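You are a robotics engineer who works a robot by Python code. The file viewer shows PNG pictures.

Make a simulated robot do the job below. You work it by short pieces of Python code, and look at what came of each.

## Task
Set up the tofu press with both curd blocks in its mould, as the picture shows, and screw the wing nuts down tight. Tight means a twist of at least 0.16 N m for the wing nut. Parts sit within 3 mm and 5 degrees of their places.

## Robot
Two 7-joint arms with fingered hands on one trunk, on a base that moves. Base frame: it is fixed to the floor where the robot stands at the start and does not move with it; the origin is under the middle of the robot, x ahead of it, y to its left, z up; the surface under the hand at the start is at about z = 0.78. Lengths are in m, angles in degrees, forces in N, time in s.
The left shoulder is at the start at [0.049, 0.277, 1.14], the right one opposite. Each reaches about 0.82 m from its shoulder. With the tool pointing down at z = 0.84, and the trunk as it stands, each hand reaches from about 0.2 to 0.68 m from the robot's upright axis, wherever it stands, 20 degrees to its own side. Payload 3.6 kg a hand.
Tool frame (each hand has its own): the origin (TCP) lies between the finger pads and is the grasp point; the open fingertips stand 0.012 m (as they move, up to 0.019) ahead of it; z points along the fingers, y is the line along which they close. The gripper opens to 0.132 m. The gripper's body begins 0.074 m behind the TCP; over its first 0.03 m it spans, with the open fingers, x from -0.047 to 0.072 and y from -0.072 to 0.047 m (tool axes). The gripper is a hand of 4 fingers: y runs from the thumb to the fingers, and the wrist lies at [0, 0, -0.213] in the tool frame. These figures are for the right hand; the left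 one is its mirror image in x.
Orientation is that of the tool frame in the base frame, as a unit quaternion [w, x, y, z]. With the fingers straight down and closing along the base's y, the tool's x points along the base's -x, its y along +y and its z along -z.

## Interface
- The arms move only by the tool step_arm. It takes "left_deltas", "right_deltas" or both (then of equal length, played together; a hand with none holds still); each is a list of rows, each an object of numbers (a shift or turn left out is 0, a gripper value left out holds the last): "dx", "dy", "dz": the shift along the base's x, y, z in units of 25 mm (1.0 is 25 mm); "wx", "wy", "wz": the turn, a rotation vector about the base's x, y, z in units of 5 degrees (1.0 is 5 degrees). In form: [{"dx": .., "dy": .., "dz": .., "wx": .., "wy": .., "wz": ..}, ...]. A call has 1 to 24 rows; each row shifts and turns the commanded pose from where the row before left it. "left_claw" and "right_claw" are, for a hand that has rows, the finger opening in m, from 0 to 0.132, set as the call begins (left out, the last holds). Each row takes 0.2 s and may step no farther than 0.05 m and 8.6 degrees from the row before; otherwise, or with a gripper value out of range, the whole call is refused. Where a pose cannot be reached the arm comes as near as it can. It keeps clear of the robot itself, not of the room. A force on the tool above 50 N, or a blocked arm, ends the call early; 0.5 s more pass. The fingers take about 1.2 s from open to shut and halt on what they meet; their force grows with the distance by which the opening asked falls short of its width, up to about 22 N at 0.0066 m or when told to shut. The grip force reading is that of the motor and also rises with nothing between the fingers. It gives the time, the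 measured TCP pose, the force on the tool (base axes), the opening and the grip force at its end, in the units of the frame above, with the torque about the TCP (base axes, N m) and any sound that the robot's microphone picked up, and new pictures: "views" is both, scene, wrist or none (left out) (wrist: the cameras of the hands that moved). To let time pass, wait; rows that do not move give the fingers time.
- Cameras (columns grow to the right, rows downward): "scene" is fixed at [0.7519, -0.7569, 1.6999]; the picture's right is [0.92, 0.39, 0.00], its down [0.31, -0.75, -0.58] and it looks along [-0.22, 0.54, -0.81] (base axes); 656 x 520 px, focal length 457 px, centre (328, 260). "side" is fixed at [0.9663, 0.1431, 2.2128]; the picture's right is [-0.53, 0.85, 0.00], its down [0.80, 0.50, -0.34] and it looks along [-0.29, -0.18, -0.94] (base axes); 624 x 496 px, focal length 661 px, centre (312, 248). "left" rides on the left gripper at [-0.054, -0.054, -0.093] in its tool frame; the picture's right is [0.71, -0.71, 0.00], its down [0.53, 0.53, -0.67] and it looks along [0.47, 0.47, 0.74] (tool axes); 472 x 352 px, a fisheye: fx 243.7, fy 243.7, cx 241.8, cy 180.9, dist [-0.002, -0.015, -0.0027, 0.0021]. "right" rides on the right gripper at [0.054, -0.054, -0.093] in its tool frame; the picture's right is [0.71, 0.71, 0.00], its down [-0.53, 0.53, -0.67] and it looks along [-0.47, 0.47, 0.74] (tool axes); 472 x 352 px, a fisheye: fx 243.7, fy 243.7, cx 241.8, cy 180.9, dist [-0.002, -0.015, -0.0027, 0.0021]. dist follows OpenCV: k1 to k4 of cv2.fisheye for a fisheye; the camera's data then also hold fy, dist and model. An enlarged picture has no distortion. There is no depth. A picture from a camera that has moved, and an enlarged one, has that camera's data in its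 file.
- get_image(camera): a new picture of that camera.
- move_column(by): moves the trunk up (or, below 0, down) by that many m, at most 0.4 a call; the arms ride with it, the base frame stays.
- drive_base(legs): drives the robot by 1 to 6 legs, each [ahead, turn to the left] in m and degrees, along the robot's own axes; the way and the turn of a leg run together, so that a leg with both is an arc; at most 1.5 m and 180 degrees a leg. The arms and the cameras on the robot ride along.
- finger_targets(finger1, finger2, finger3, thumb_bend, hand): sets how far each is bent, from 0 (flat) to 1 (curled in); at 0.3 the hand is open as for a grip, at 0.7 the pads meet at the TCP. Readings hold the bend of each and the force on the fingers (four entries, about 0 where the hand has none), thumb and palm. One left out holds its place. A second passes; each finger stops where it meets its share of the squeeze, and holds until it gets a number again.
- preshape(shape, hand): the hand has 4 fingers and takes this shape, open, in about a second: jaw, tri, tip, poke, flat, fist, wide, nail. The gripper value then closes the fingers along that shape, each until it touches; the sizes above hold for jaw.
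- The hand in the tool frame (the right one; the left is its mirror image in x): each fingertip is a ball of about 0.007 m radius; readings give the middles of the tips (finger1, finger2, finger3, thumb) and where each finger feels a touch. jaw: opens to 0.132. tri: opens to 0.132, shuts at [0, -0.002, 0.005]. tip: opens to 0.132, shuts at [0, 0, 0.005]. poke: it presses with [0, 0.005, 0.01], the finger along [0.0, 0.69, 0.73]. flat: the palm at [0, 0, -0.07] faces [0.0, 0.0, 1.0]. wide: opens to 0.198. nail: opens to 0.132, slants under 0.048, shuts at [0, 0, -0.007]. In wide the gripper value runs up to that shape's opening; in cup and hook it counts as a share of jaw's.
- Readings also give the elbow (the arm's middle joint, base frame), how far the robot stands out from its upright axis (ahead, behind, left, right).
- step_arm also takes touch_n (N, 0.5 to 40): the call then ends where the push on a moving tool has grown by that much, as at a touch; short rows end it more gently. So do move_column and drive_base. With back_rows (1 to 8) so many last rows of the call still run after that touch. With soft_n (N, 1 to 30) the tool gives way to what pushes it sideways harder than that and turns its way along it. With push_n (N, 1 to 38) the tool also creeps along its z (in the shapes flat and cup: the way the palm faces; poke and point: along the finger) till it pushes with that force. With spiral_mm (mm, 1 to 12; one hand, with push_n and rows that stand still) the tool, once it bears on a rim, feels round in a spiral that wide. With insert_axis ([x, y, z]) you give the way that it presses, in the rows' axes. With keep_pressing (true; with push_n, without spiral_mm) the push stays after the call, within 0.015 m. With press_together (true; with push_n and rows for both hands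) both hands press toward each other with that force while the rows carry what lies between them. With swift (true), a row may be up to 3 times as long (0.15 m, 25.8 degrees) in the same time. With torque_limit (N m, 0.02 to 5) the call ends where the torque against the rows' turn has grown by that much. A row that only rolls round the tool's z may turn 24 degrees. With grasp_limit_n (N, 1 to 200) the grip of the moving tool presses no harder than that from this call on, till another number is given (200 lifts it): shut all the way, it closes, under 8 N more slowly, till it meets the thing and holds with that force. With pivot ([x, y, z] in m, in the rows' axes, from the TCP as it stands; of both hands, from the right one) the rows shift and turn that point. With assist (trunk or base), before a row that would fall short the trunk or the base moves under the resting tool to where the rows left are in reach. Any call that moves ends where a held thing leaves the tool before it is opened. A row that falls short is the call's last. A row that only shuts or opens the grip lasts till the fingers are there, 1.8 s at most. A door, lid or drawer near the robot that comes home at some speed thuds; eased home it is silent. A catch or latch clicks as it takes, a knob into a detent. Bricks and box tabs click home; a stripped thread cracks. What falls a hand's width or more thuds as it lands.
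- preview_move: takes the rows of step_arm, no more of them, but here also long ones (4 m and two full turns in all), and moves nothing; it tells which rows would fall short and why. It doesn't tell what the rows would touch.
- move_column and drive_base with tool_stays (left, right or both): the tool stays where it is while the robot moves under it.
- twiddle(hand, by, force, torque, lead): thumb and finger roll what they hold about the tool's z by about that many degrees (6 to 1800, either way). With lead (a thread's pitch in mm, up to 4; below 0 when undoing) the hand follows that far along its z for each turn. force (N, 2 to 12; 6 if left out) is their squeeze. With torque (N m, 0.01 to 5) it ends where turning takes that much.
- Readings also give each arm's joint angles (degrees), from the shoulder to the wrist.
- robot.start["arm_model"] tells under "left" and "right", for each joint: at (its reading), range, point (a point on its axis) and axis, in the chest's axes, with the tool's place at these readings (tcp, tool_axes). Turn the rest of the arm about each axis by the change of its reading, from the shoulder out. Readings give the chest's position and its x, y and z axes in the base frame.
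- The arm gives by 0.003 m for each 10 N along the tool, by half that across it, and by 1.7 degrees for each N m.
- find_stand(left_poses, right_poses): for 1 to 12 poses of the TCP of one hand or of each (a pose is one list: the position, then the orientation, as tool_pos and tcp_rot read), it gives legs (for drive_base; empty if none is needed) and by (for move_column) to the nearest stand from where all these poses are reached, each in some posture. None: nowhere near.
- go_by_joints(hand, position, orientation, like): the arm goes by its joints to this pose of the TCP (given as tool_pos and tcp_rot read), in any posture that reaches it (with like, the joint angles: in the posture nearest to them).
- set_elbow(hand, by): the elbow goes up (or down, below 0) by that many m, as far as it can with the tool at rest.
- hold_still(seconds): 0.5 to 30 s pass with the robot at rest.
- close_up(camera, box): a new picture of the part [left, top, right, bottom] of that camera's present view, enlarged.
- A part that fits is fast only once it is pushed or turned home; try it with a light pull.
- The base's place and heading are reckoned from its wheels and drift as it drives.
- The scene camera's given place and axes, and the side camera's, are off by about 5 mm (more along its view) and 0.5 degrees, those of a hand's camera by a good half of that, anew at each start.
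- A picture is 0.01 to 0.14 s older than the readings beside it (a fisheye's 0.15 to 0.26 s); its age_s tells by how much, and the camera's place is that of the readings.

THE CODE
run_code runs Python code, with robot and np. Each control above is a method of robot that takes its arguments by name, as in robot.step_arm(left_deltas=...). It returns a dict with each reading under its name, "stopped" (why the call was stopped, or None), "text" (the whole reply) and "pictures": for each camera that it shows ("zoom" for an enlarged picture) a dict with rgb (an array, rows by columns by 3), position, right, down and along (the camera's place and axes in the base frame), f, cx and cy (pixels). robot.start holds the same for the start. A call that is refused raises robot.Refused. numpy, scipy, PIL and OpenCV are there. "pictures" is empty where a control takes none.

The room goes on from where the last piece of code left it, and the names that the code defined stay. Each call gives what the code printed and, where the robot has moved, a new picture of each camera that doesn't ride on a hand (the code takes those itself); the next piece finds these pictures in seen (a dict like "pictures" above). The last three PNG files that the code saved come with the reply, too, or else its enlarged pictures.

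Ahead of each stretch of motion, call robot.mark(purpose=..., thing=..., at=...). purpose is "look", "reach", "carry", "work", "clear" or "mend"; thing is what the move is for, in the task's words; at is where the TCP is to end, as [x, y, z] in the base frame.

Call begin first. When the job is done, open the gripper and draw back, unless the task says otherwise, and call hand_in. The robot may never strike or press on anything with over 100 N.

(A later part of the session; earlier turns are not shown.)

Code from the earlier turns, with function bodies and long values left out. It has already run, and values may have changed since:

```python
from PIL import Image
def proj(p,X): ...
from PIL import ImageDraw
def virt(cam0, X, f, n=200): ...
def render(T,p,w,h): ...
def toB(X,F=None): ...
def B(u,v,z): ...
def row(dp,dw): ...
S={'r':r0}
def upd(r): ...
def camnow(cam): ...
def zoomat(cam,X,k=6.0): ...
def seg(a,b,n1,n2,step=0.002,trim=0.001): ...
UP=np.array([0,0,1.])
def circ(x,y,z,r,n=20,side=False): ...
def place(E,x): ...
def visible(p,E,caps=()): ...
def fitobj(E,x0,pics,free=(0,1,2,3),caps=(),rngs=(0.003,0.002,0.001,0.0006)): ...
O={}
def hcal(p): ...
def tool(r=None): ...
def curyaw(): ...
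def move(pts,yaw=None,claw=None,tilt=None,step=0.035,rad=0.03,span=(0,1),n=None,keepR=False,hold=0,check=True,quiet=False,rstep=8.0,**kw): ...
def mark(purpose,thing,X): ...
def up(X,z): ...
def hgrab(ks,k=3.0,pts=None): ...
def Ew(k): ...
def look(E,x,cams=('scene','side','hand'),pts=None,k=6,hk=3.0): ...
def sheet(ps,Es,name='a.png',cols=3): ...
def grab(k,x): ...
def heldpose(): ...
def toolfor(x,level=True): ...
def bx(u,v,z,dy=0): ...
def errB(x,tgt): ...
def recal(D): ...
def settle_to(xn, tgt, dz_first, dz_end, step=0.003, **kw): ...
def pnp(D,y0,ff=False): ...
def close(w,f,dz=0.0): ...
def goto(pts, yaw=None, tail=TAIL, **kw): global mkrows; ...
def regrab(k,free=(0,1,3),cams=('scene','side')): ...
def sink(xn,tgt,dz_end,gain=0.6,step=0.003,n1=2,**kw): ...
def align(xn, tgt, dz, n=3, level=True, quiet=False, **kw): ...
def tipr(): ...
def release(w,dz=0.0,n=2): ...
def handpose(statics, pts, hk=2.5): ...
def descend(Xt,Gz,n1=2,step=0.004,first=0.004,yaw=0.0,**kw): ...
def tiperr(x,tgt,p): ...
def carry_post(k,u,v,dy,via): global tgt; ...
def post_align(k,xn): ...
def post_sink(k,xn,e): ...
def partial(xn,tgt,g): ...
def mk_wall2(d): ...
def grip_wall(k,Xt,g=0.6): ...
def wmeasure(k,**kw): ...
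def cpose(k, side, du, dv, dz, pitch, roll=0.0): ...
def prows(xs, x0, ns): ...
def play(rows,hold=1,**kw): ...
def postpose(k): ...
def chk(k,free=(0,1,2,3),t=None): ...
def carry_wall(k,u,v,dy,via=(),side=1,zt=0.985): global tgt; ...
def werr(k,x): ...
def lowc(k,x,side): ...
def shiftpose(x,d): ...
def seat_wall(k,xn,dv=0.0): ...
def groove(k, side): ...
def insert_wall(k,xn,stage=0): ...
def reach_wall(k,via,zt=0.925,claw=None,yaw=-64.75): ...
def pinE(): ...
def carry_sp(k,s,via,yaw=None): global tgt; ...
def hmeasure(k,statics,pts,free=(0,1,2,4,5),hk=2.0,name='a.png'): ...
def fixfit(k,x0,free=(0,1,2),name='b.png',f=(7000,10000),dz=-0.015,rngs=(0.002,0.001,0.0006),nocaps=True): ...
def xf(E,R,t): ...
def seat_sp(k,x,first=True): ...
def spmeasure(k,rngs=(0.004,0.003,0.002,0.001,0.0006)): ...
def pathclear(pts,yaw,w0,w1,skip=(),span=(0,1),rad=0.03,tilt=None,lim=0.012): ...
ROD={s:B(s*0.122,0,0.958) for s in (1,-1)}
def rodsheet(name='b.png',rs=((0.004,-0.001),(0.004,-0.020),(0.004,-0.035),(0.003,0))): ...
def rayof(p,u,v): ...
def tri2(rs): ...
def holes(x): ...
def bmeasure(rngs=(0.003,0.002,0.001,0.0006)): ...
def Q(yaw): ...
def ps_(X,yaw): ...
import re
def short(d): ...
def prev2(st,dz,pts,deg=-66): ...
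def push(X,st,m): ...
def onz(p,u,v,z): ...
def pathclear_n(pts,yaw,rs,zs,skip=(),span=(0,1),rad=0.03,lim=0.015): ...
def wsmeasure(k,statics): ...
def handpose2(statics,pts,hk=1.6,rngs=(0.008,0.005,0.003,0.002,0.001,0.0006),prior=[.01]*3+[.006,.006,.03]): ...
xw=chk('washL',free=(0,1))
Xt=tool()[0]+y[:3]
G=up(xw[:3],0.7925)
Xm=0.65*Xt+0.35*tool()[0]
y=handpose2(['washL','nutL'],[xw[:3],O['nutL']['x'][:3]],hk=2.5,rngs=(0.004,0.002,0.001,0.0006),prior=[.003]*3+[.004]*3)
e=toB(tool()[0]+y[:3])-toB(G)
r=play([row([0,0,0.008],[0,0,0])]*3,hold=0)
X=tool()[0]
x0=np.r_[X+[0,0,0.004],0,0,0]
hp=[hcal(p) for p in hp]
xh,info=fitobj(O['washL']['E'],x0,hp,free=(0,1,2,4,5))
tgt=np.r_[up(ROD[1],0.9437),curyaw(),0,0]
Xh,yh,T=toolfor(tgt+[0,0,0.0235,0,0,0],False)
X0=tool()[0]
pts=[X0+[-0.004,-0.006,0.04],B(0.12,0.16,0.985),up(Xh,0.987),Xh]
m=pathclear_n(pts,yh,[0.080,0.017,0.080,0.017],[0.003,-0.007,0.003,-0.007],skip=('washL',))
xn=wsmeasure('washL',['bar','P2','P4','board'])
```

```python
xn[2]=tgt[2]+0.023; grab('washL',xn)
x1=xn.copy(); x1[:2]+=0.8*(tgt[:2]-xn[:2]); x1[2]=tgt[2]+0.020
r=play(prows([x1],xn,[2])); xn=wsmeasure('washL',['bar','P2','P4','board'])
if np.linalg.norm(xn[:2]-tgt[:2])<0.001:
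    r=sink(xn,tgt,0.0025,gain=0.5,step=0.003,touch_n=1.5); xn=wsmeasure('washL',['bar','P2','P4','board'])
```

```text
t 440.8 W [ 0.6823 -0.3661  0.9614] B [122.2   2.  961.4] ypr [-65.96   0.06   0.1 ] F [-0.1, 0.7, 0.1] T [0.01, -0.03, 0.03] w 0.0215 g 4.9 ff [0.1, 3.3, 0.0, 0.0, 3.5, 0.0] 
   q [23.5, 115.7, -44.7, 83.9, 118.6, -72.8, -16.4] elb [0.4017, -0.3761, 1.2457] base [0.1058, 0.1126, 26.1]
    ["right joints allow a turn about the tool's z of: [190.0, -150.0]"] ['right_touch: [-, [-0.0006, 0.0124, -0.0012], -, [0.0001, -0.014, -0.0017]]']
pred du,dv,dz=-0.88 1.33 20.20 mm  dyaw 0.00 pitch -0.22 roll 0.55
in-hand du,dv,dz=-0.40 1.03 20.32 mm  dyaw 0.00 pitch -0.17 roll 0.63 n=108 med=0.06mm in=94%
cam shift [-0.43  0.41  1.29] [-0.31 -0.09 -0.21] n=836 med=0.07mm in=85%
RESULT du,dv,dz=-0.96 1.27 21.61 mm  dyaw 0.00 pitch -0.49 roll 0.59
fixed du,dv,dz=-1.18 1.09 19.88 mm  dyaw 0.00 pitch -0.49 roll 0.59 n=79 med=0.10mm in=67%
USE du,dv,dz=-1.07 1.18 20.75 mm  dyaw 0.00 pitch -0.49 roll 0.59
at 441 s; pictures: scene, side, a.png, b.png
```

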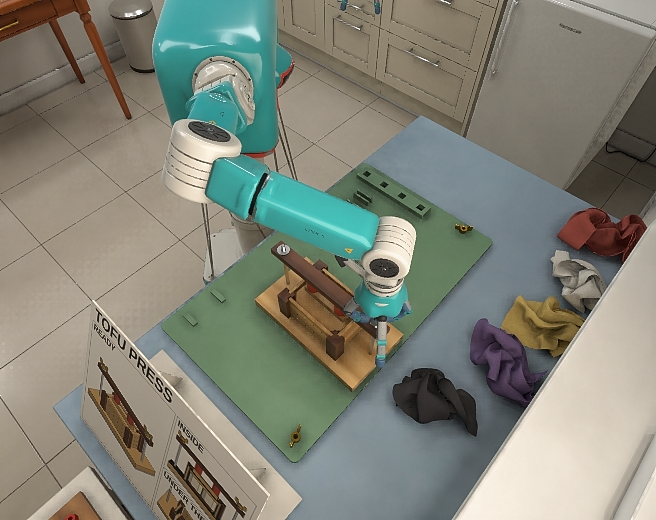

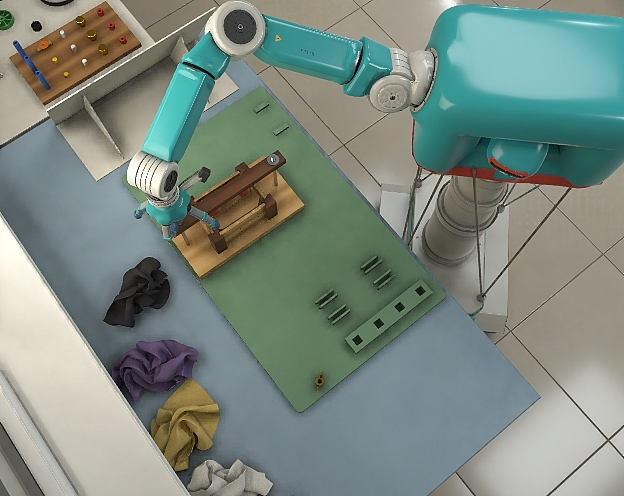

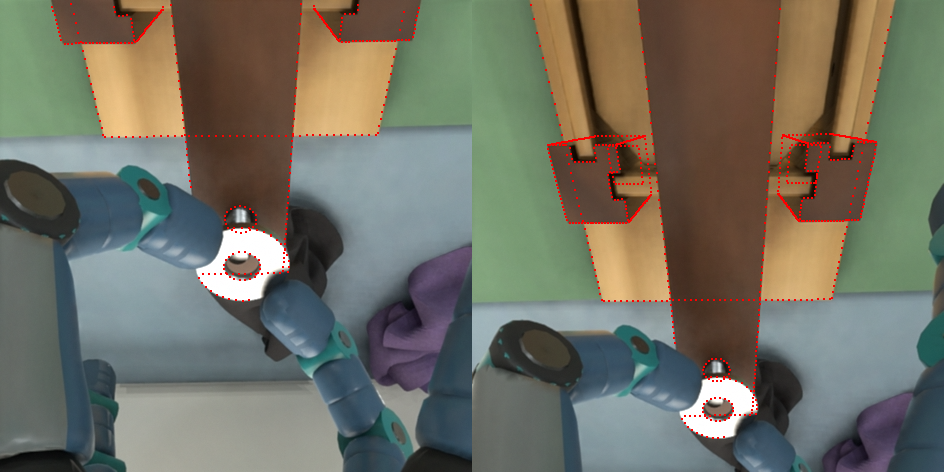

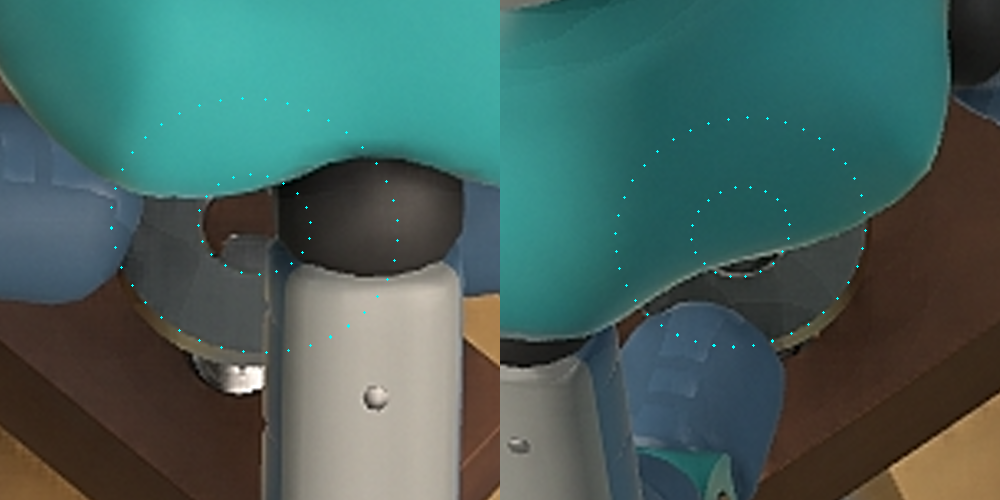

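```python
x1=xn.copy(); x1[:2]+=0.7*(tgt[:2]-xn[:2]); x1[2]=xn[2]-0.0005
r=play(prows([x1],xn,[2]),hold=2); xn=wsmeasure('washL',['bar','P2','P4','board'])
if np.linalg.norm(xn[:2]-tgt[:2])<0.0011:
    r=sink(xn,tgt,0.003,gain=0.5,step=0.003,touch_n=1.5); xn=wsmeasure('washL',['bar','P2','P4','board'])
```

```text
t 442.0 W [ 0.6843 -0.367   0.9602] B [124.4   1.8 960.2] ypr [-65.96   0.06   0.1 ] F [0.0, 0.0, 0.1] T [0.0, 0.0, 0.0] w 0.0215 g 5.5 ff [0.0, 3.4, 0.1, 0.1, 3.4, 0.0] 
   q [23.6, 115.4, -44.5, 83.4, 118.5, -73.0, -16.5] elb [0.4014, -0.3753, 1.2438] base [0.1058, 0.1126, 26.1]
    ["right joints allow a turn about the tool's z of: [190.0, -150.0]"] ['right_mean force: [0.03, 0.0, -0.33]', 'right_touch: [-, [0.0, 0.0123, -0.0007], -, [0.0, -0.0143, -0.0023]]']
pred du,dv,dz=1.12 1.04 19.55 mm  dyaw 0.00 pitch -0.49 roll 0.59
in-hand du,dv,dz=1.02 1.32 19.84 mm  dyaw 0.00 pitch 0.07 roll 0.64 n=107 med=0.05mm in=94%
cam shift [-1.33 -1.56 -0.13] [-0.32 -0.26 -0.09] n=817 med=0.07mm in=88%
RESULT du,dv,dz=0.31 -0.59 19.70 mm  dyaw 0.00 pitch -0.33 roll 0.75
fixed du,dv,dz=0.44 -0.20 17.94 mm  dyaw 0.00 pitch -0.33 roll 0.75 n=78 med=0.18mm in=64%
USE du,dv,dz=0.38 -0.40 18.82 mm  dyaw 0.00 pitch -0.33 roll 0.75
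t 443.8 W [ 0.6839 -0.3681  0.9444] B [124.4   0.7 944.4] ypr [-65.96   0.06   0.1 ] F [0.0, -0.2, 0.1] T [0.0, 0.03, 0.04] w 0.0215 g 5.1 ff [0.1, 3.5, 0.0, 0.1, 3.5, 0.0] 
   q [22.8, 114.4, -45.5, 83.7, 118.0, -71.0, -16.4] elb [0.4066, -0.3736, 1.2377] base [0.1058, 0.1126, 26.1]
    ["right joints allow a turn about the tool's z of: [190.0, -150.0]"] ['right_touch: [-, [0.0001, 0.0119, -0.0011], -, [-0.0001, -0.0137, -0.0009]]']
pred du,dv,dz=0.39 -1.57 3.02 mm  dyaw 0.00 pitch -0.33 roll 0.75
in-hand du,dv,dz=1.29 0.25 3.79 mm  dyaw 0.00 pitch 0.18 roll 0.80 n=110 med=0.05mm in=88%
cam shift [-1.25 -0.14  1.93] [-0.28 -0.12 -0.12] n=627 med=0.08mm in=87%
RESULT du,dv,dz=0.16 -0.31 5.72 mm  dyaw 0.00 pitch -0.12 roll 0.80
fixed du,dv,dz=0.27 -0.46 3.99 mm  dyaw 0.00 pitch -0.12 roll 0.80 n=67 med=0.08mm in=72%
USE du,dv,dz=0.22 -0.39 4.86 mm  dyaw 0.00 pitch -0.12 roll 0.80
at 444 s; pictures: scene, side, a.png, b.png
```

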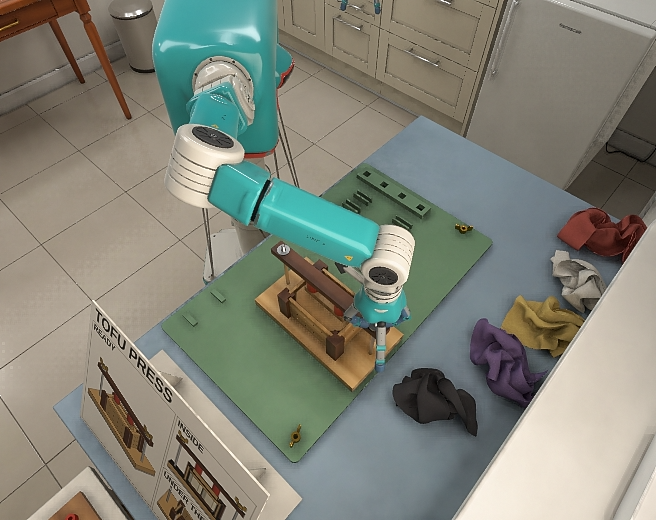

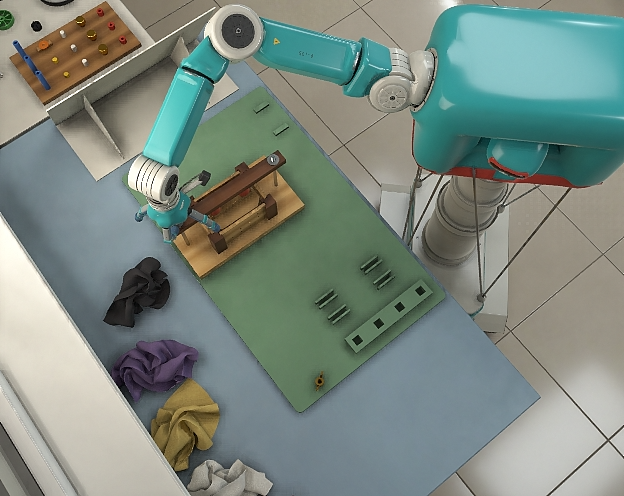

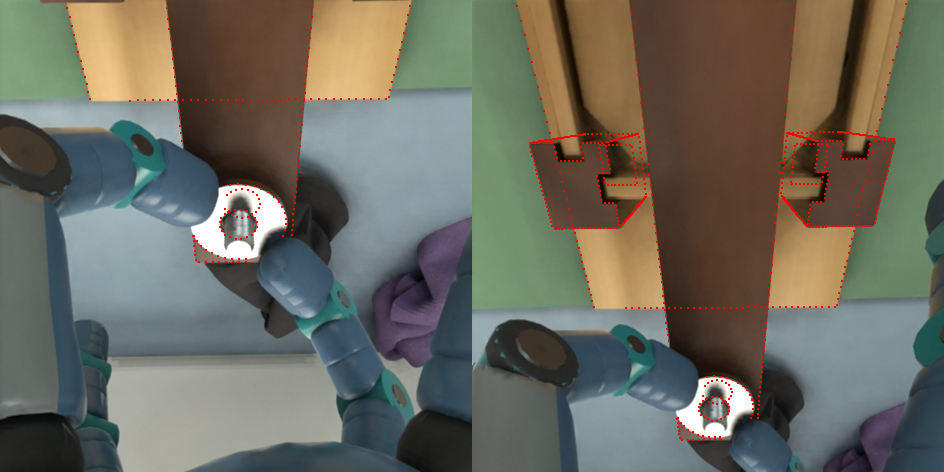

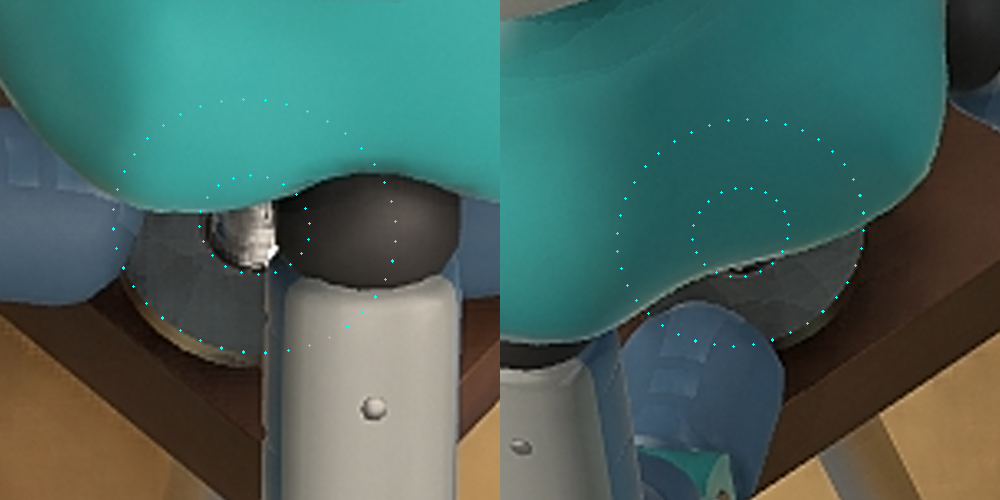

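```python
mark('clear','washer',tool()[0]+[0,0,0.04])
r=release(0.036,dz=-0.002,n=3); O['washL']['x']=np.r_[tgt[:3],0,0,0]
P=O['nutR']['x'][:3]; vs=[virt(camnow('scene'),P,9000,500),virt(camnow('side'),P,13000,500)]
for nm,a,b in (('A out',(338,12.5),(365.5,297.5)),('A in',(302.5,91.5),(318,270.5)),('B out',(148,435),(90.5,130)),('B in',(180.5,354),(140.5,160))):
    X,e=tri2([rayof(vs[0],*a),rayof(vs[1],*b)]); d=X-P; print(nm,np.round(d*1000,2),round(np.hypot(*d[:2])*1000,2),round(np.degrees(np.arctan2(d[1],d[0])),1),np.round(e,2))
ims=[]
P=O['nutL']['x'][:3]
for cam in ('scene','side'):
    t=zoomat(cam,P); p=virt(camnow(cam),P,11000 if cam=='scene' else 13000,500); ims.append(Image.fromarray(render([t],p,500,500)))
sh=Image.new('RGB',(1000,500)); [sh.paste(im,((i%2)*500,(i//2)*500)) for i,im in enumerate(ims)]; sh.save('a.png')
```

```text
released: w 0.0347 tips [90.7 22.8 93.1 24.6] ff [0.0, 0.1, 0.1, 0.0, 0.0, 0.0] None F [-0.2, -0.9, 0.1]
A out [ 0.25 20.84 10.54] 20.84 89.3 [0.08 0.08]
A in [ 0.03 13.19  9.17] 13.19 89.9 [0.12 0.12]
B out [  0.01 -20.69  10.23] 20.69 -90.0 [0.07 0.07]
B in [ -0.12 -13.08  10.4 ] 13.08 -90.5 [0.22 0.22]
at 445 s; pictures: scene, side, a.png
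```

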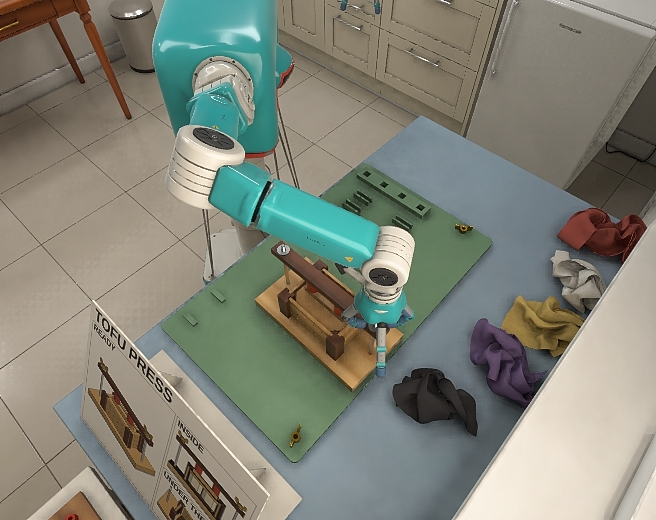

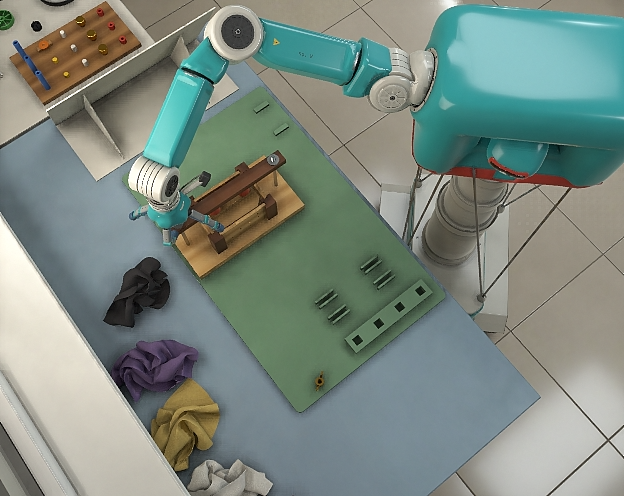

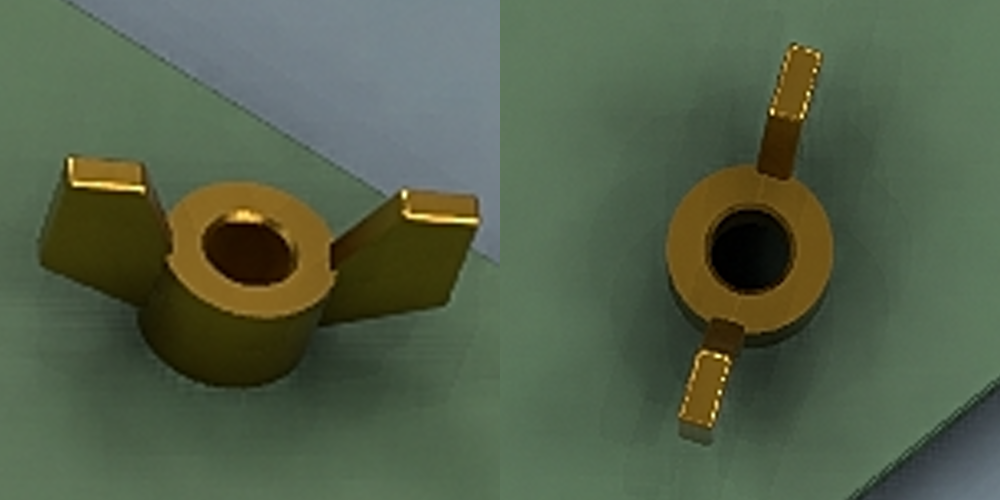

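```python
def mk_nut(t=0.0018,ri=0.013,ro=0.021,zt=0.0102,rl=0.022,zl=-0.002):
    E=[circ(0,0,0,0.0089,32),circ(0,0,0,0.0047,16),circ(0,0,-0.0118,0.0089,32,True)]
    for s in (1,-1):
        ex=np.array([s,0,0.]); 
        for q in (1,-1):
            ey=np.array([0,q,0.]); P=lambda r_,z_:np.array([s*r_,q*t,z_])
            E+=[seg(P(ri,zt),P(ro,zt),UP,ey,0.001),seg(P(0.0087,0),P(ri,zt),(UP*0.4-ex)/1.08,ey,0.0012),seg(P(ro,zt),P(rl,zl),ex,ey,0.0012),seg(P(rl,zl),P(0.0095,-0.0095),ey,ey,0.0015)]
        E+=[seg(np.array([s*ro,-t,zt]),np.array([s*ro,t,zt]),UP,ex,0.0006),seg(np.array([s*ri,-t,zt]),np.array([s*ri,t,zt]),UP,(UP*0.4-ex)/1.08,0.0006)]
    return np.vstack(E)
for k,h in (('nutL',15),('nutR',90)):
    O[k]['E']=mk_nut(); O[k]['x'][3]=h; x=O[k]['x']; ps=look(None,x,cams=('scene','side')); xq,info=fitobj(O[k]['E'],x,ps,free=(0,1,2,3)); print(k,xq,info); O[k]['x']=xq
ps=look(None,O['nutL']['x'],cams=('scene','side'))+look(None,O['nutR']['x'],cams=('scene','side')); ims=[]
for i,p in enumerate(ps):
    k='nutL' if i<2 else 'nutR'; q=virt(camnow(p['cam']),O[k]['x'][:3],9000 if p['cam']=='scene' else 12000,450); im=Image.fromarray(render([p],q,450,450)); d=ImageDraw.Draw(im); E=Ew(k)
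    for P in E[visible(dict(q,rgb=np.zeros((450,450,3))),E)][:,:3]:
        u_,v_=proj(q,P); d.ellipse([u_-1,v_-1,u_+1,v_+1],fill=(0,255,255))
    ims.append(im)
sh=Image.new('RGB',(900,900)); [sh.paste(im,((i%2)*450,(i//2)*450)) for i,im in enumerate(ims)]; sh.save('b.png')
X0=tool()[0]; r=move([up(X0,0.985)],step=0.02)
r=upd(robot.preshape(shape='jaw',hand='right'))
xq=O['nutR']['x']; G=up(xq[:3],0.8032); yw=xq[3]-135
pts=[B(0.125,-0.10,0.975),up(G,0.88),up(G,0.826)]
m=pathclear(pts,yw,0.132,0.032,skip=('nutR','wing')); assert m>4
mark('reach','wing nut',G)
goto(pts,yaw=yw,span=(0.1,0.8),claw=0.032,tail=[0.008,0.005,0.003,0.002]); print(tipr())
y=handpose2(['nutR'],[xq[:3]],hk=3,rngs=(0.005,0.003,0.002,0.001,0.0006),prior=[.004]*3+[.004,.004,.01])
Xt=tool()[0]+y[:3]; print('true err',np.round((toB(Xt)-toB(G))*1000,1))
```

```text
nutL [ 0.7821  0.044   0.8011 15.8164  0.      0.    ] n=357 med=0.17mm in=68%
nutR [ 0.6082 -0.5725  0.8044 89.8531  0.      0.    ] n=178 med=0.09mm in=83%
t 446.0 W [ 0.683  -0.3661  0.9867] B [122.9   2.2 986.7] ypr [-65.96   0.03   0.25] F [0.0, -1.1, 1.1] T [0.02, -0.01, 0.01] w 0.0361 g 0.1 ff [0.0, 0.0, 0.0, 0.0, 0.0, 0.1] 
   q [24.7, 117.1, -43.1, 82.7, 119.4, -76.4, -17.0] elb [0.3983, -0.3741, 1.2545] base [0.1058, 0.1126, 26.1]
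    ["right joints allow a turn about the tool's z of: [190.0, -150.0]"] []
{}
t 450.2 W [ 0.6081 -0.5748  0.8249] B [ 127.4 -219.5  824.9] ypr [-45.22  -0.18  -0.42] F [-0.1, 0.4, -0.6] T [-0.01, 0.01, 0.01] w 0.0323 g 0.1 ff [0.0, 0.1, 0.1, 0.0, 0.0, 0.0] 
   q [16.5, 102.2, -77.8, 47.9, 149.7, -59.2, -84.5] elb [0.4207, -0.3908, 1.1638] base [0.1058, 0.1126, 26.1]
    ["right joints allow a turn about the tool's z of: [260.0, -90.0]"] []
   err [ 0.8 -2.2 -1.1]
[22.9 21.5 22.2 23.4]
hand-cam shift [-1.39 -0.74  2.5 ] [-0.37  0.49 -0.69] n=113 med=0.06mm in=82%
true err [-0.3 -3.4 24.2]
at 450 s; pictures: scene, side, b.png, a.png
```

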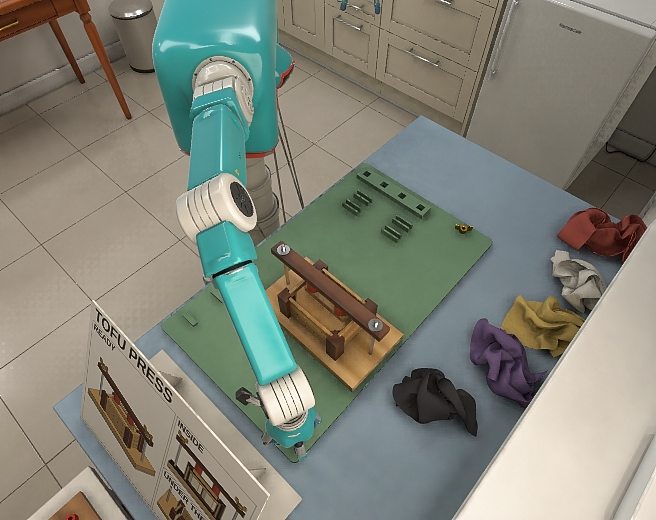

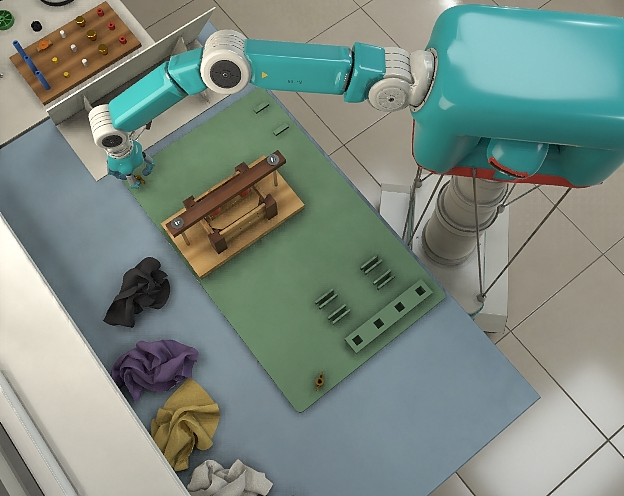

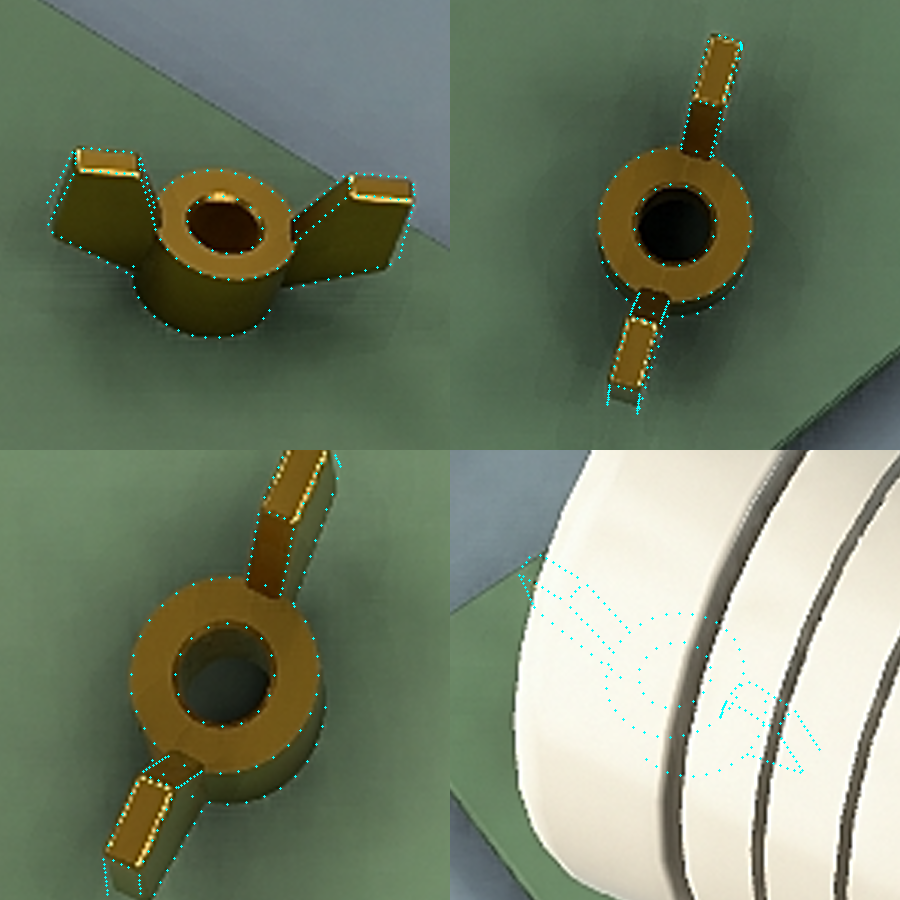

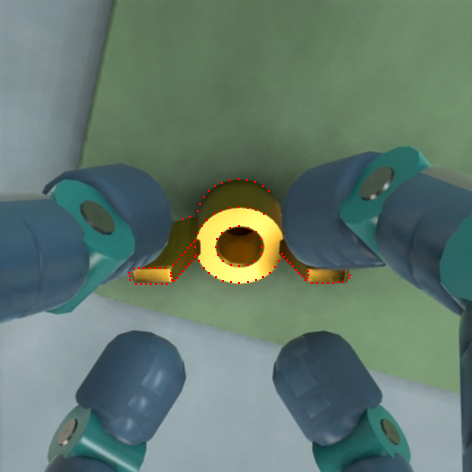

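```python
for k in ('nutL','nutR'): O[k]['E']=mk_nut(t=0.0017,rl=0.021,zl=-0.0025)
O['nutR']['x'][:3]=[0.6077,-0.5718,0.8009]; xq=O['nutR']['x']; G=up(xq[:3],0.8032)
def nuterr(k,G):
    y=handpose2([k],[O[k]['x'][:3]],hk=3,rngs=(0.004,0.003,0.002,0.001,0.0006),prior=[.004]*3+[.002,.002,.02])
    Xt=tool()[0]+y[:3]; print('true err',np.round((toB(Xt)-toB(G))*1000,1)); return Xt,y
Xt,y=nuterr('nutR',G)
Xm=Xt.copy(); Xm[:2]=G[:2]+0.8*(Xt[:2]-G[:2]); Xm[2]=(Xt[2]+tool()[0][2])/2
r=descend(Xm,G+[0,0,0.001],n1=2,step=0.004,first=0.003,touch_n=2.5,yaw=-np.degrees(y[5])*0.5)
Xt,y=nuterr('nutR',G)
```

```text
hand-cam shift [-1.68 -0.33 -1.52] [-0.03  0.26  0.49] n=84 med=0.07mm in=92%
true err [ 0.  -3.5 20.2]
t 452.0 W [ 0.6096 -0.572   0.8065] B [ 127.8 -216.4  806.5] ypr [-45.22  -0.18  -0.42] F [-0.2, -0.5, 0.0] T [0.0, -0.01, -0.01] w 0.0323 g 0.1 ff [0.0, 0.0, 0.1, 0.0, 0.0, 0.1] 
   q [16.0, 99.6, -77.6, 46.5, 149.5, -58.0, -84.5] elb [0.4223, -0.3918, 1.1514] base [0.1058, 0.1126, 26.1]
    ["right joints allow a turn about the tool's z of: [260.0, -90.0]"] []
   err [1.8 0.5 2.3] tips [22.9 21.5 22.2 23.4]
hand-cam shift [-2.08 -0.21  0.49] [-0.12 -0.02  0.23] n=150 med=0.17mm in=86%
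true err [-0.1 -0.5  3.8]
at 452 s; pictures: scene, side, a.png
```

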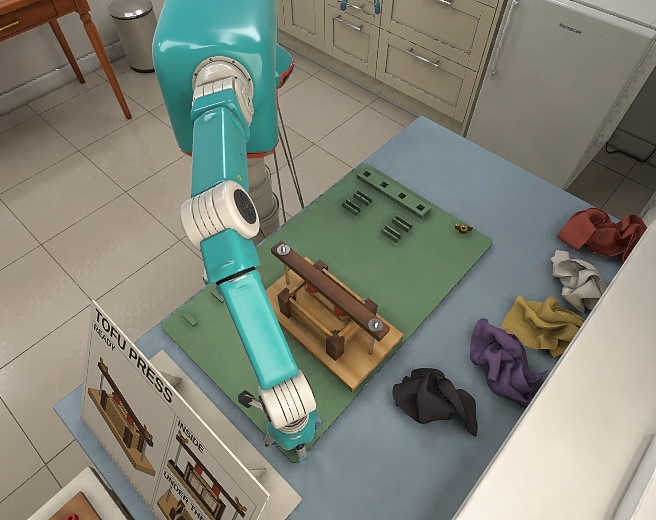

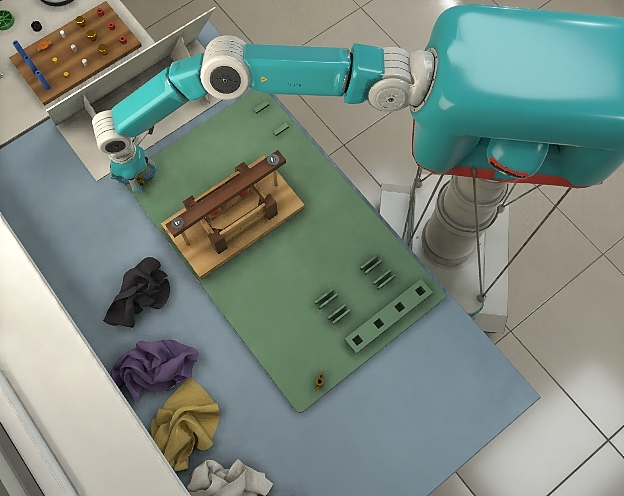

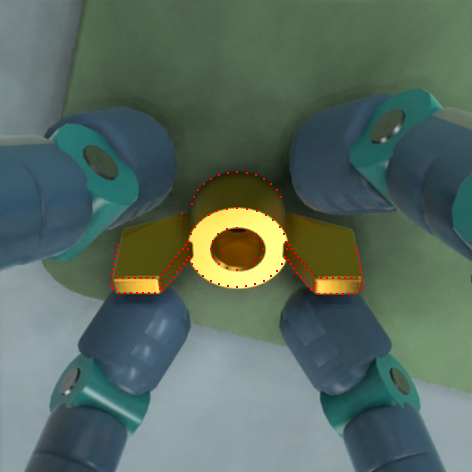

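```python
r=play([row([0,0,-0.0017],[0,0,0])]*2,touch_n=2.0,right_claw=0.024)
Xt,y=nuterr('nutR',G)
close(0.0,10); print(tipr(),S['r']['right_fingertips'])
def inhand(k,x0=None,free=range(6),name='a.png',extra=()):
    X=tool()[0]; x0=heldpose() if x0 is None else x0
    h0,hp=hgrab(None,3,[x0[:3]]); hp=[hcal(p) for p in hp]
    xh,info=fitobj(O[k]['E'],x0,hp,free=free); print('in hand',np.round((xh[:3]-X)*1000,2),'yaw-hand',round(xh[3]-curyaw(),2),np.round(xh[4:],2),info)
    sheet(hp+list(extra),[place(O[k]['E'],xh)],name,cols=3); return xh
x0=xq.copy(); x0[:3]-=y[:3]; xh=inhand('nutR',x0)
```

```text
t 453.1 W [ 0.6092 -0.5718  0.8042] B [ 127.3 -216.3  804.2] ypr [-45.22  -0.18  -0.42] F [0.0, 1.1, 0.4] T [0.01, 0.0, 0.0] w 0.0253 g 0.1 ff [1.2, 0.6, 1.1, 0.1, 0.2, 0.0] 
   q [16.1, 99.1, -77.6, 46.0, 149.3, -58.0, -84.5] elb [0.4211, -0.3909, 1.1455] base [0.1058, 0.1126, 26.1]
    ["right joints allow a turn about the tool's z of: [260.0, -90.0]"] ['right_touch: [[0.0091, 0.0002, 0.0025], [0.0003, 0.0094, 0.0023], [-0.0086, 0.0002, 0.0036], -]']
hand-cam shift [-2.77 -0.52  1.24] [-0.06  0.06  0.74] n=102 med=0.14mm in=84%
true err [-1.  -0.9  2.2]
t 454.8 W [ 0.6091 -0.5718  0.8041] B [ 127.2 -216.3  804.1] ypr [-45.22  -0.18  -0.42] F [-0.2, -0.8, 0.6] T [0.01, 0.0, 0.04] w 0.0158 g 6.8 ff [4.6, 6.4, 4.7, 0.0, 6.4, 0.0] 
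   q [16.0, 99.0, -77.6, 46.0, 149.3, -58.0, -84.5] elb [0.4232, -0.3878, 1.1502] base [0.1058, 0.1126, 26.1]
    ["right joints allow a turn about the tool's z of: [260.0, -90.0]"] ['right_mean force: [-0.12, 0.23, 0.23]', 'right_touch: [[0.0071, 0.0005, 0.0045], [-0.0009, 0.0088, 0.0056], [-0.0104, -0.0004, 0.0038], [-0.0013, -0.0089, 0.0049]]']
[11.9 12.6 15.3 12.7] [[0.0119, -0.0001, 0.0044], [-0.0003, 0.0126, 0.0052], [-0.0153, -0.0005, 0.0032], [0.0002, -0.0127, 0.0045]]
in hand [ 3.35 -0.83 -5.01] yaw-hand 138.43 [-4.64 -2.51] n=62 med=0.22mm in=60%
at 455 s; pictures: scene, side, a.png
```

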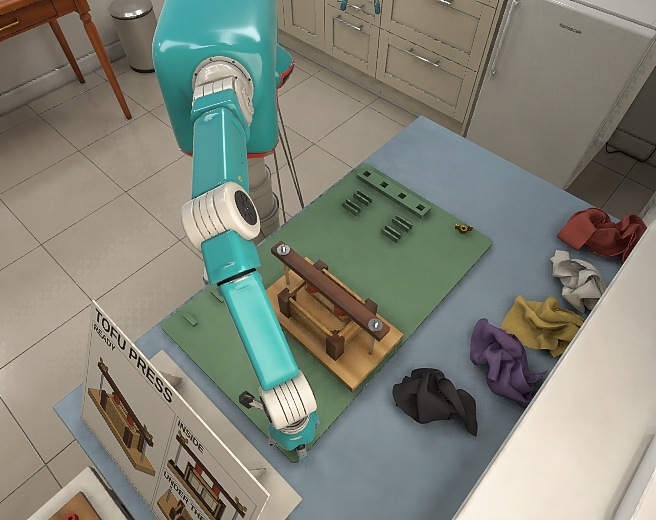

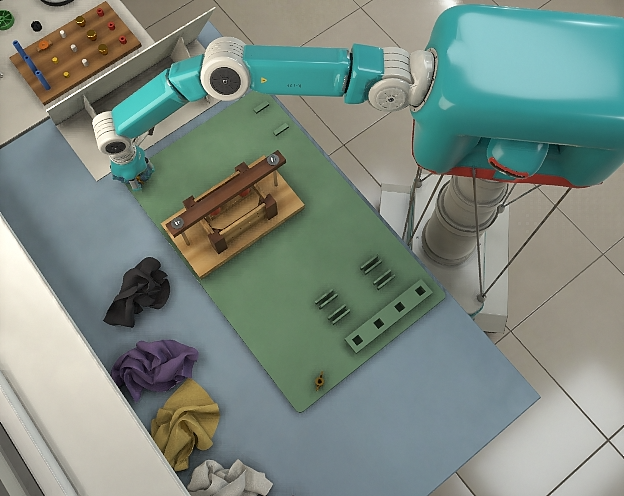

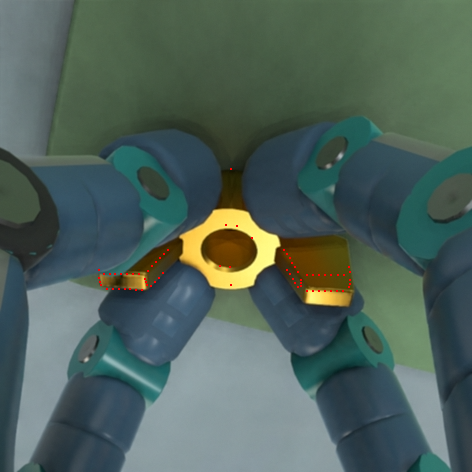

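```python
mark('mend','wing nut',up(xq[:3],0.8015))
r=play([{'dx':0.0}]*2,hold=0,right_claw=0.032); print(tipr())
r=play([row([0.0007,0.0003,-0.0018],[0,0,0])]+[row([0,0,-0.0012],[0,0,0])]*3,touch_n=1.5); print(r['right_fingertips'])
x0=xq.copy(); x0[:3]-=y[:3]; xh=inhand('nutR',x0,free=(0,1,2,3))
```

```text
t 456.2 W [ 0.6091 -0.5718  0.8042] B [ 127.2 -216.3  804.2] ypr [-45.22  -0.18  -0.42] F [-0.1, -1.3, -0.6] T [-0.02, -0.02, 0.02] w 0.0307 g 0.1 ff [0.1, 0.0, 0.0, 0.0, 0.0, 0.0] 
   q [16.0, 99.1, -77.6, 46.0, 149.3, -58.0, -84.5] elb [0.4232, -0.3878, 1.1502] base [0.1058, 0.1126, 26.1]
    ["right joints allow a turn about the tool's z of: [260.0, -90.0]"] ['right_mean force: [-0.17, -0.01, 0.02]']
[22.1 23.  23.8 21.6]
STOPPED: stopped in row 3 (right hand): the force on the tool changed by as much as was asked; the commanded pose now lies on the row's line, as far along as the tool got
t 457.4 W [ 0.609  -0.5725  0.8013] B [ 127.4 -217.   801.3] ypr [-45.22  -0.28  -0.38] F [0.0, 0.2, 0.1] T [-0.01, 0.0, -0.02] w 0.0314 g 0.0 ff [0.5, 0.2, 0.2, 0.0, 0.0, 0.0] 
   q [15.9, 98.8, -77.5, 45.7, 149.4, -57.9, -84.6] elb [0.4219, -0.3923, 1.1457] base [0.1058, 0.1126, 26.1]
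    ["right joints allow a turn about the tool's z of: [260.0, -90.0]", "stopped in row 3 (right hand): the force on the tool changed by as much as was asked; the commanded pose now lies on the row's line, as far along as the tool got"] ['right_touch: [[0.0217, 0.0015, 0.0132], -, [-0.0223, 0.0027, 0.013], -]']
[[0.0235, -0.0005, 0.0048], [0.0004, 0.0232, 0.0053], [-0.0237, -0.0002, 0.0052], [-0.0005, -0.0216, 0.0054]]
in hand [ 1.29  1.33 -0.11] yaw-hand 129.15 [0. 0.] n=168 med=0.14mm in=82%
at 457 s; pictures: scene, side, a.png
```

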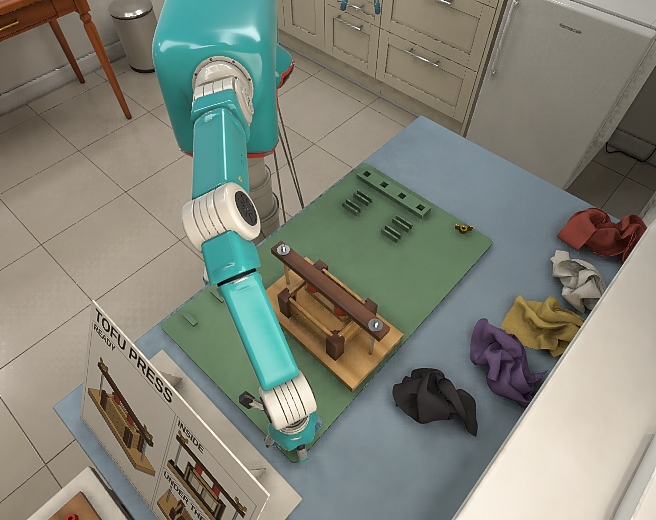

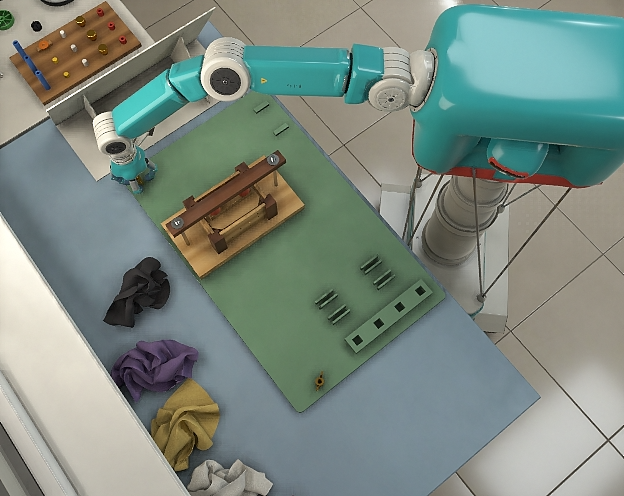

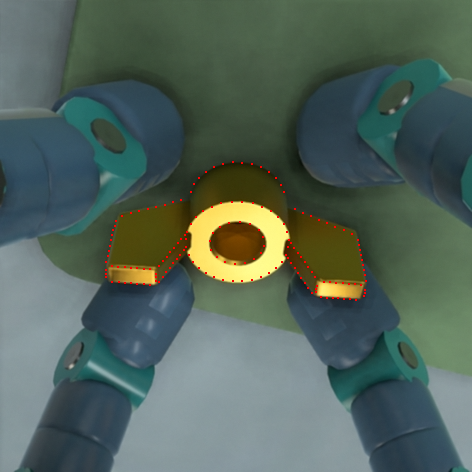

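```python
d=xh[:3]-tool()[0]; d[2]=0
r=play([row(0.8*d/2+[0,0,0.0002],[0,0,np.radians(-2.2)])]*2,right_claw=0.026); S['yaw']-=4.4
xh=inhand('nutR',xh,free=(0,1,2,3))
if np.linalg.norm((xh[:3]-tool()[0])[:2])<0.0013:
    close(0.0,12); print(tipr(),S['r']['right_fingertips'])
    def inhand(k,x0=None,free=range(6),name='a.png',extra=(),nocaps=False,rngs=(0.002,0.001,0.0006)):
        X=tool()[0]; x0=heldpose() if x0 is None else x0
        h0,hp=hgrab(None,3,[x0[:3]]); hp=[hcal(p) for p in hp]
        if nocaps:
            for p in hp: p['caps']=[]
        E=O[k]['E']; E=E[E[:,2]>-0.003] if nocaps else E
        xh,info=fitobj(E,x0,hp,free=free,rngs=rngs); print('in hand',np.round((xh[:3]-X)*1000,2),'yaw-hand',round(xh[3]-curyaw(),2),np.round(xh[4:],2),info)
        sheet(hp+list(extra),[place(E,xh)],name,cols=3); return xh
    xh=inhand('nutR',xh,nocaps=True)
```

```text
t 458.5 W [ 0.6094 -0.5721  0.802 ] B [ 127.6 -216.5  802. ] ypr [-50.09  -0.19  -0.42] F [1.2, 1.2, 0.3] T [0.01, -0.02, 0.01] w 0.024 g 1.8 ff [0.4, 0.4, 0.6, 0.0, 0.2, 0.0] 
   q [16.3, 98.6, -77.6, 45.4, 149.1, -58.2, -79.6] elb [0.4246, -0.3892, 1.1433] base [0.1058, 0.1126, 26.1]
    ["right joints allow a turn about the tool's z of: [250.0, -90.0]"] ['right_touch: [[0.0086, 0.0005, 0.0027], [-0.0011, 0.0096, 0.0028], [-0.009, -0.0006, 0.003], [-0.0012, -0.0094, 0.0043]]']
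in hand [ 6.21 -1.39 -5.87] yaw-hand 133.11 [0. 0.] n=73 med=0.29mm in=53%
at 458 s; pictures: scene, side, a.png
```

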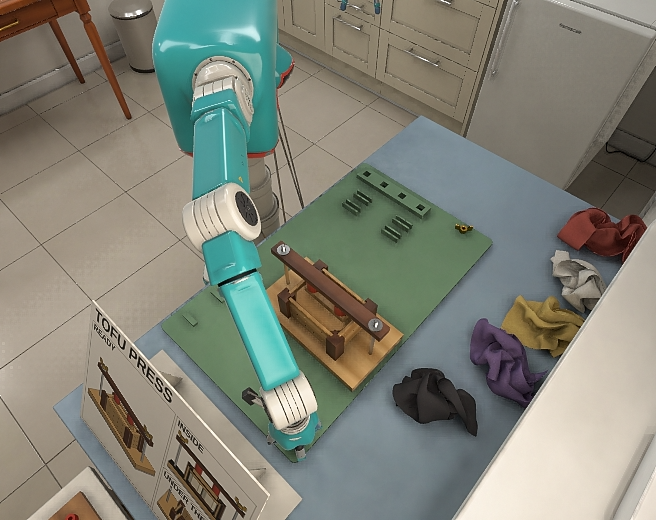

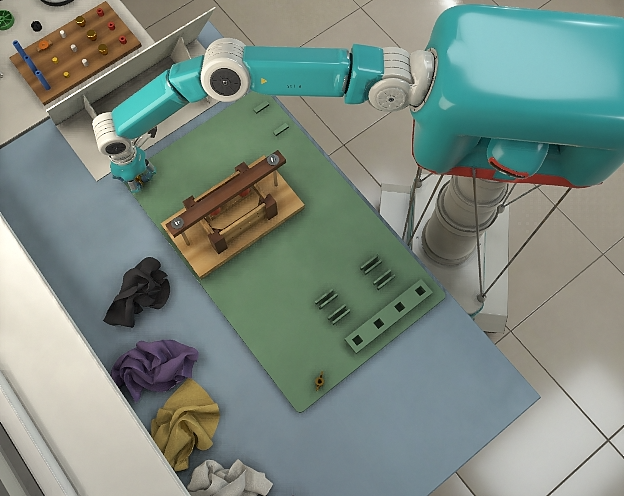

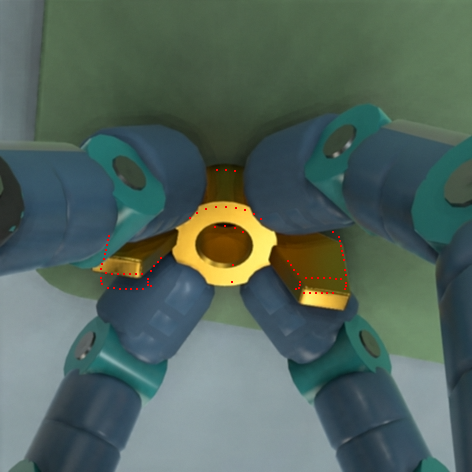

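```python
close(0.0,12); print(tipr(),S['r']['right_fingertips'])
def inhand(k,x0=None,free=range(6),name='a.png',extra=(),rngs=(0.0015,0.001,0.0006),yaws=(0,)):
    X=tool()[0]; x0=heldpose() if x0 is None else x0
    h0,hp=hgrab(None,3,[x0[:3]]); hp=[hcal(p) for p in hp]
    for p in hp: p['caps']=[]
    E=O[k]['E']; E=E[E[:,2]>-0.001]; best=None
    for dy in yaws:
        x1=x0.copy(); x1[3]+=dy; x1,_=fitobj(E,x1,hp,free=(0,1,3),rngs=(0.002,0.001))
        xh,info=fitobj(E,x1,hp,free=free,rngs=rngs); sc=float(re.findall(r'in=(\d+)',info)[0])
        if best is None or sc>best[0]: best=(sc,xh,info)
    _,xh,info=best; print('in hand',np.round((xh[:3]-X)*1000,2),'yaw-hand',round(xh[3]-curyaw(),2),np.round(xh[4:],2),info)
    sheet(hp+list(extra),[place(E,xh)],name,cols=3); return xh
x0=np.r_[tool()[0]+[0,0,-0.0005],curyaw()+129,0,0]; xh=inhand('nutR',x0,yaws=(-8,-4,0,4,8))
```

```text
STOPPED: stopped in row 1 (right hand): the held thing left the tool; the commanded pose is now the measured one
t 459.3 W [ 0.6093 -0.5722  0.8019] B [ 127.6 -216.6  801.9] ypr [-50.09  -0.09  -0.46] F [0.2, -0.6, 0.2] T [-0.05, 0.01, 0.02] w 0.02 g 8.5 ff [2.0, 2.0, 2.2, 0.0, 2.3, 0.1] 
   q [16.3, 98.6, -77.6, 45.5, 149.1, -58.2, -79.6] elb [0.4238, -0.3901, 1.1446] base [0.1058, 0.1126, 26.1]
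    ["right joints allow a turn about the tool's z of: [250.0, -90.0]", 'stopped in row 1 (right hand): the held thing left the tool; the commanded pose is now the measured one'] ['right_mean force: [0.21, 0.19, -0.32]', 'right_touch: [[0.0092, 0.0007, 0.0042], [0.0009, 0.0092, 0.0034], [-0.0086, -0.002, 0.0039], [-0.0015, -0.0106, 0.0037]]']
[13.9 14.3 13.7 14.6] [[0.0139, -0.0008, 0.0041], [0.0006, 0.0143, 0.0043], [-0.0137, -0.001, 0.0036], [-0.0005, -0.0146, 0.0036]]
in hand [ 1.88 -0.67 -1.47] yaw-hand 122.75 [ 0.72 -1.51] n=126 med=0.13mm in=86%
at 459 s; pictures: scene, side, a.png
```

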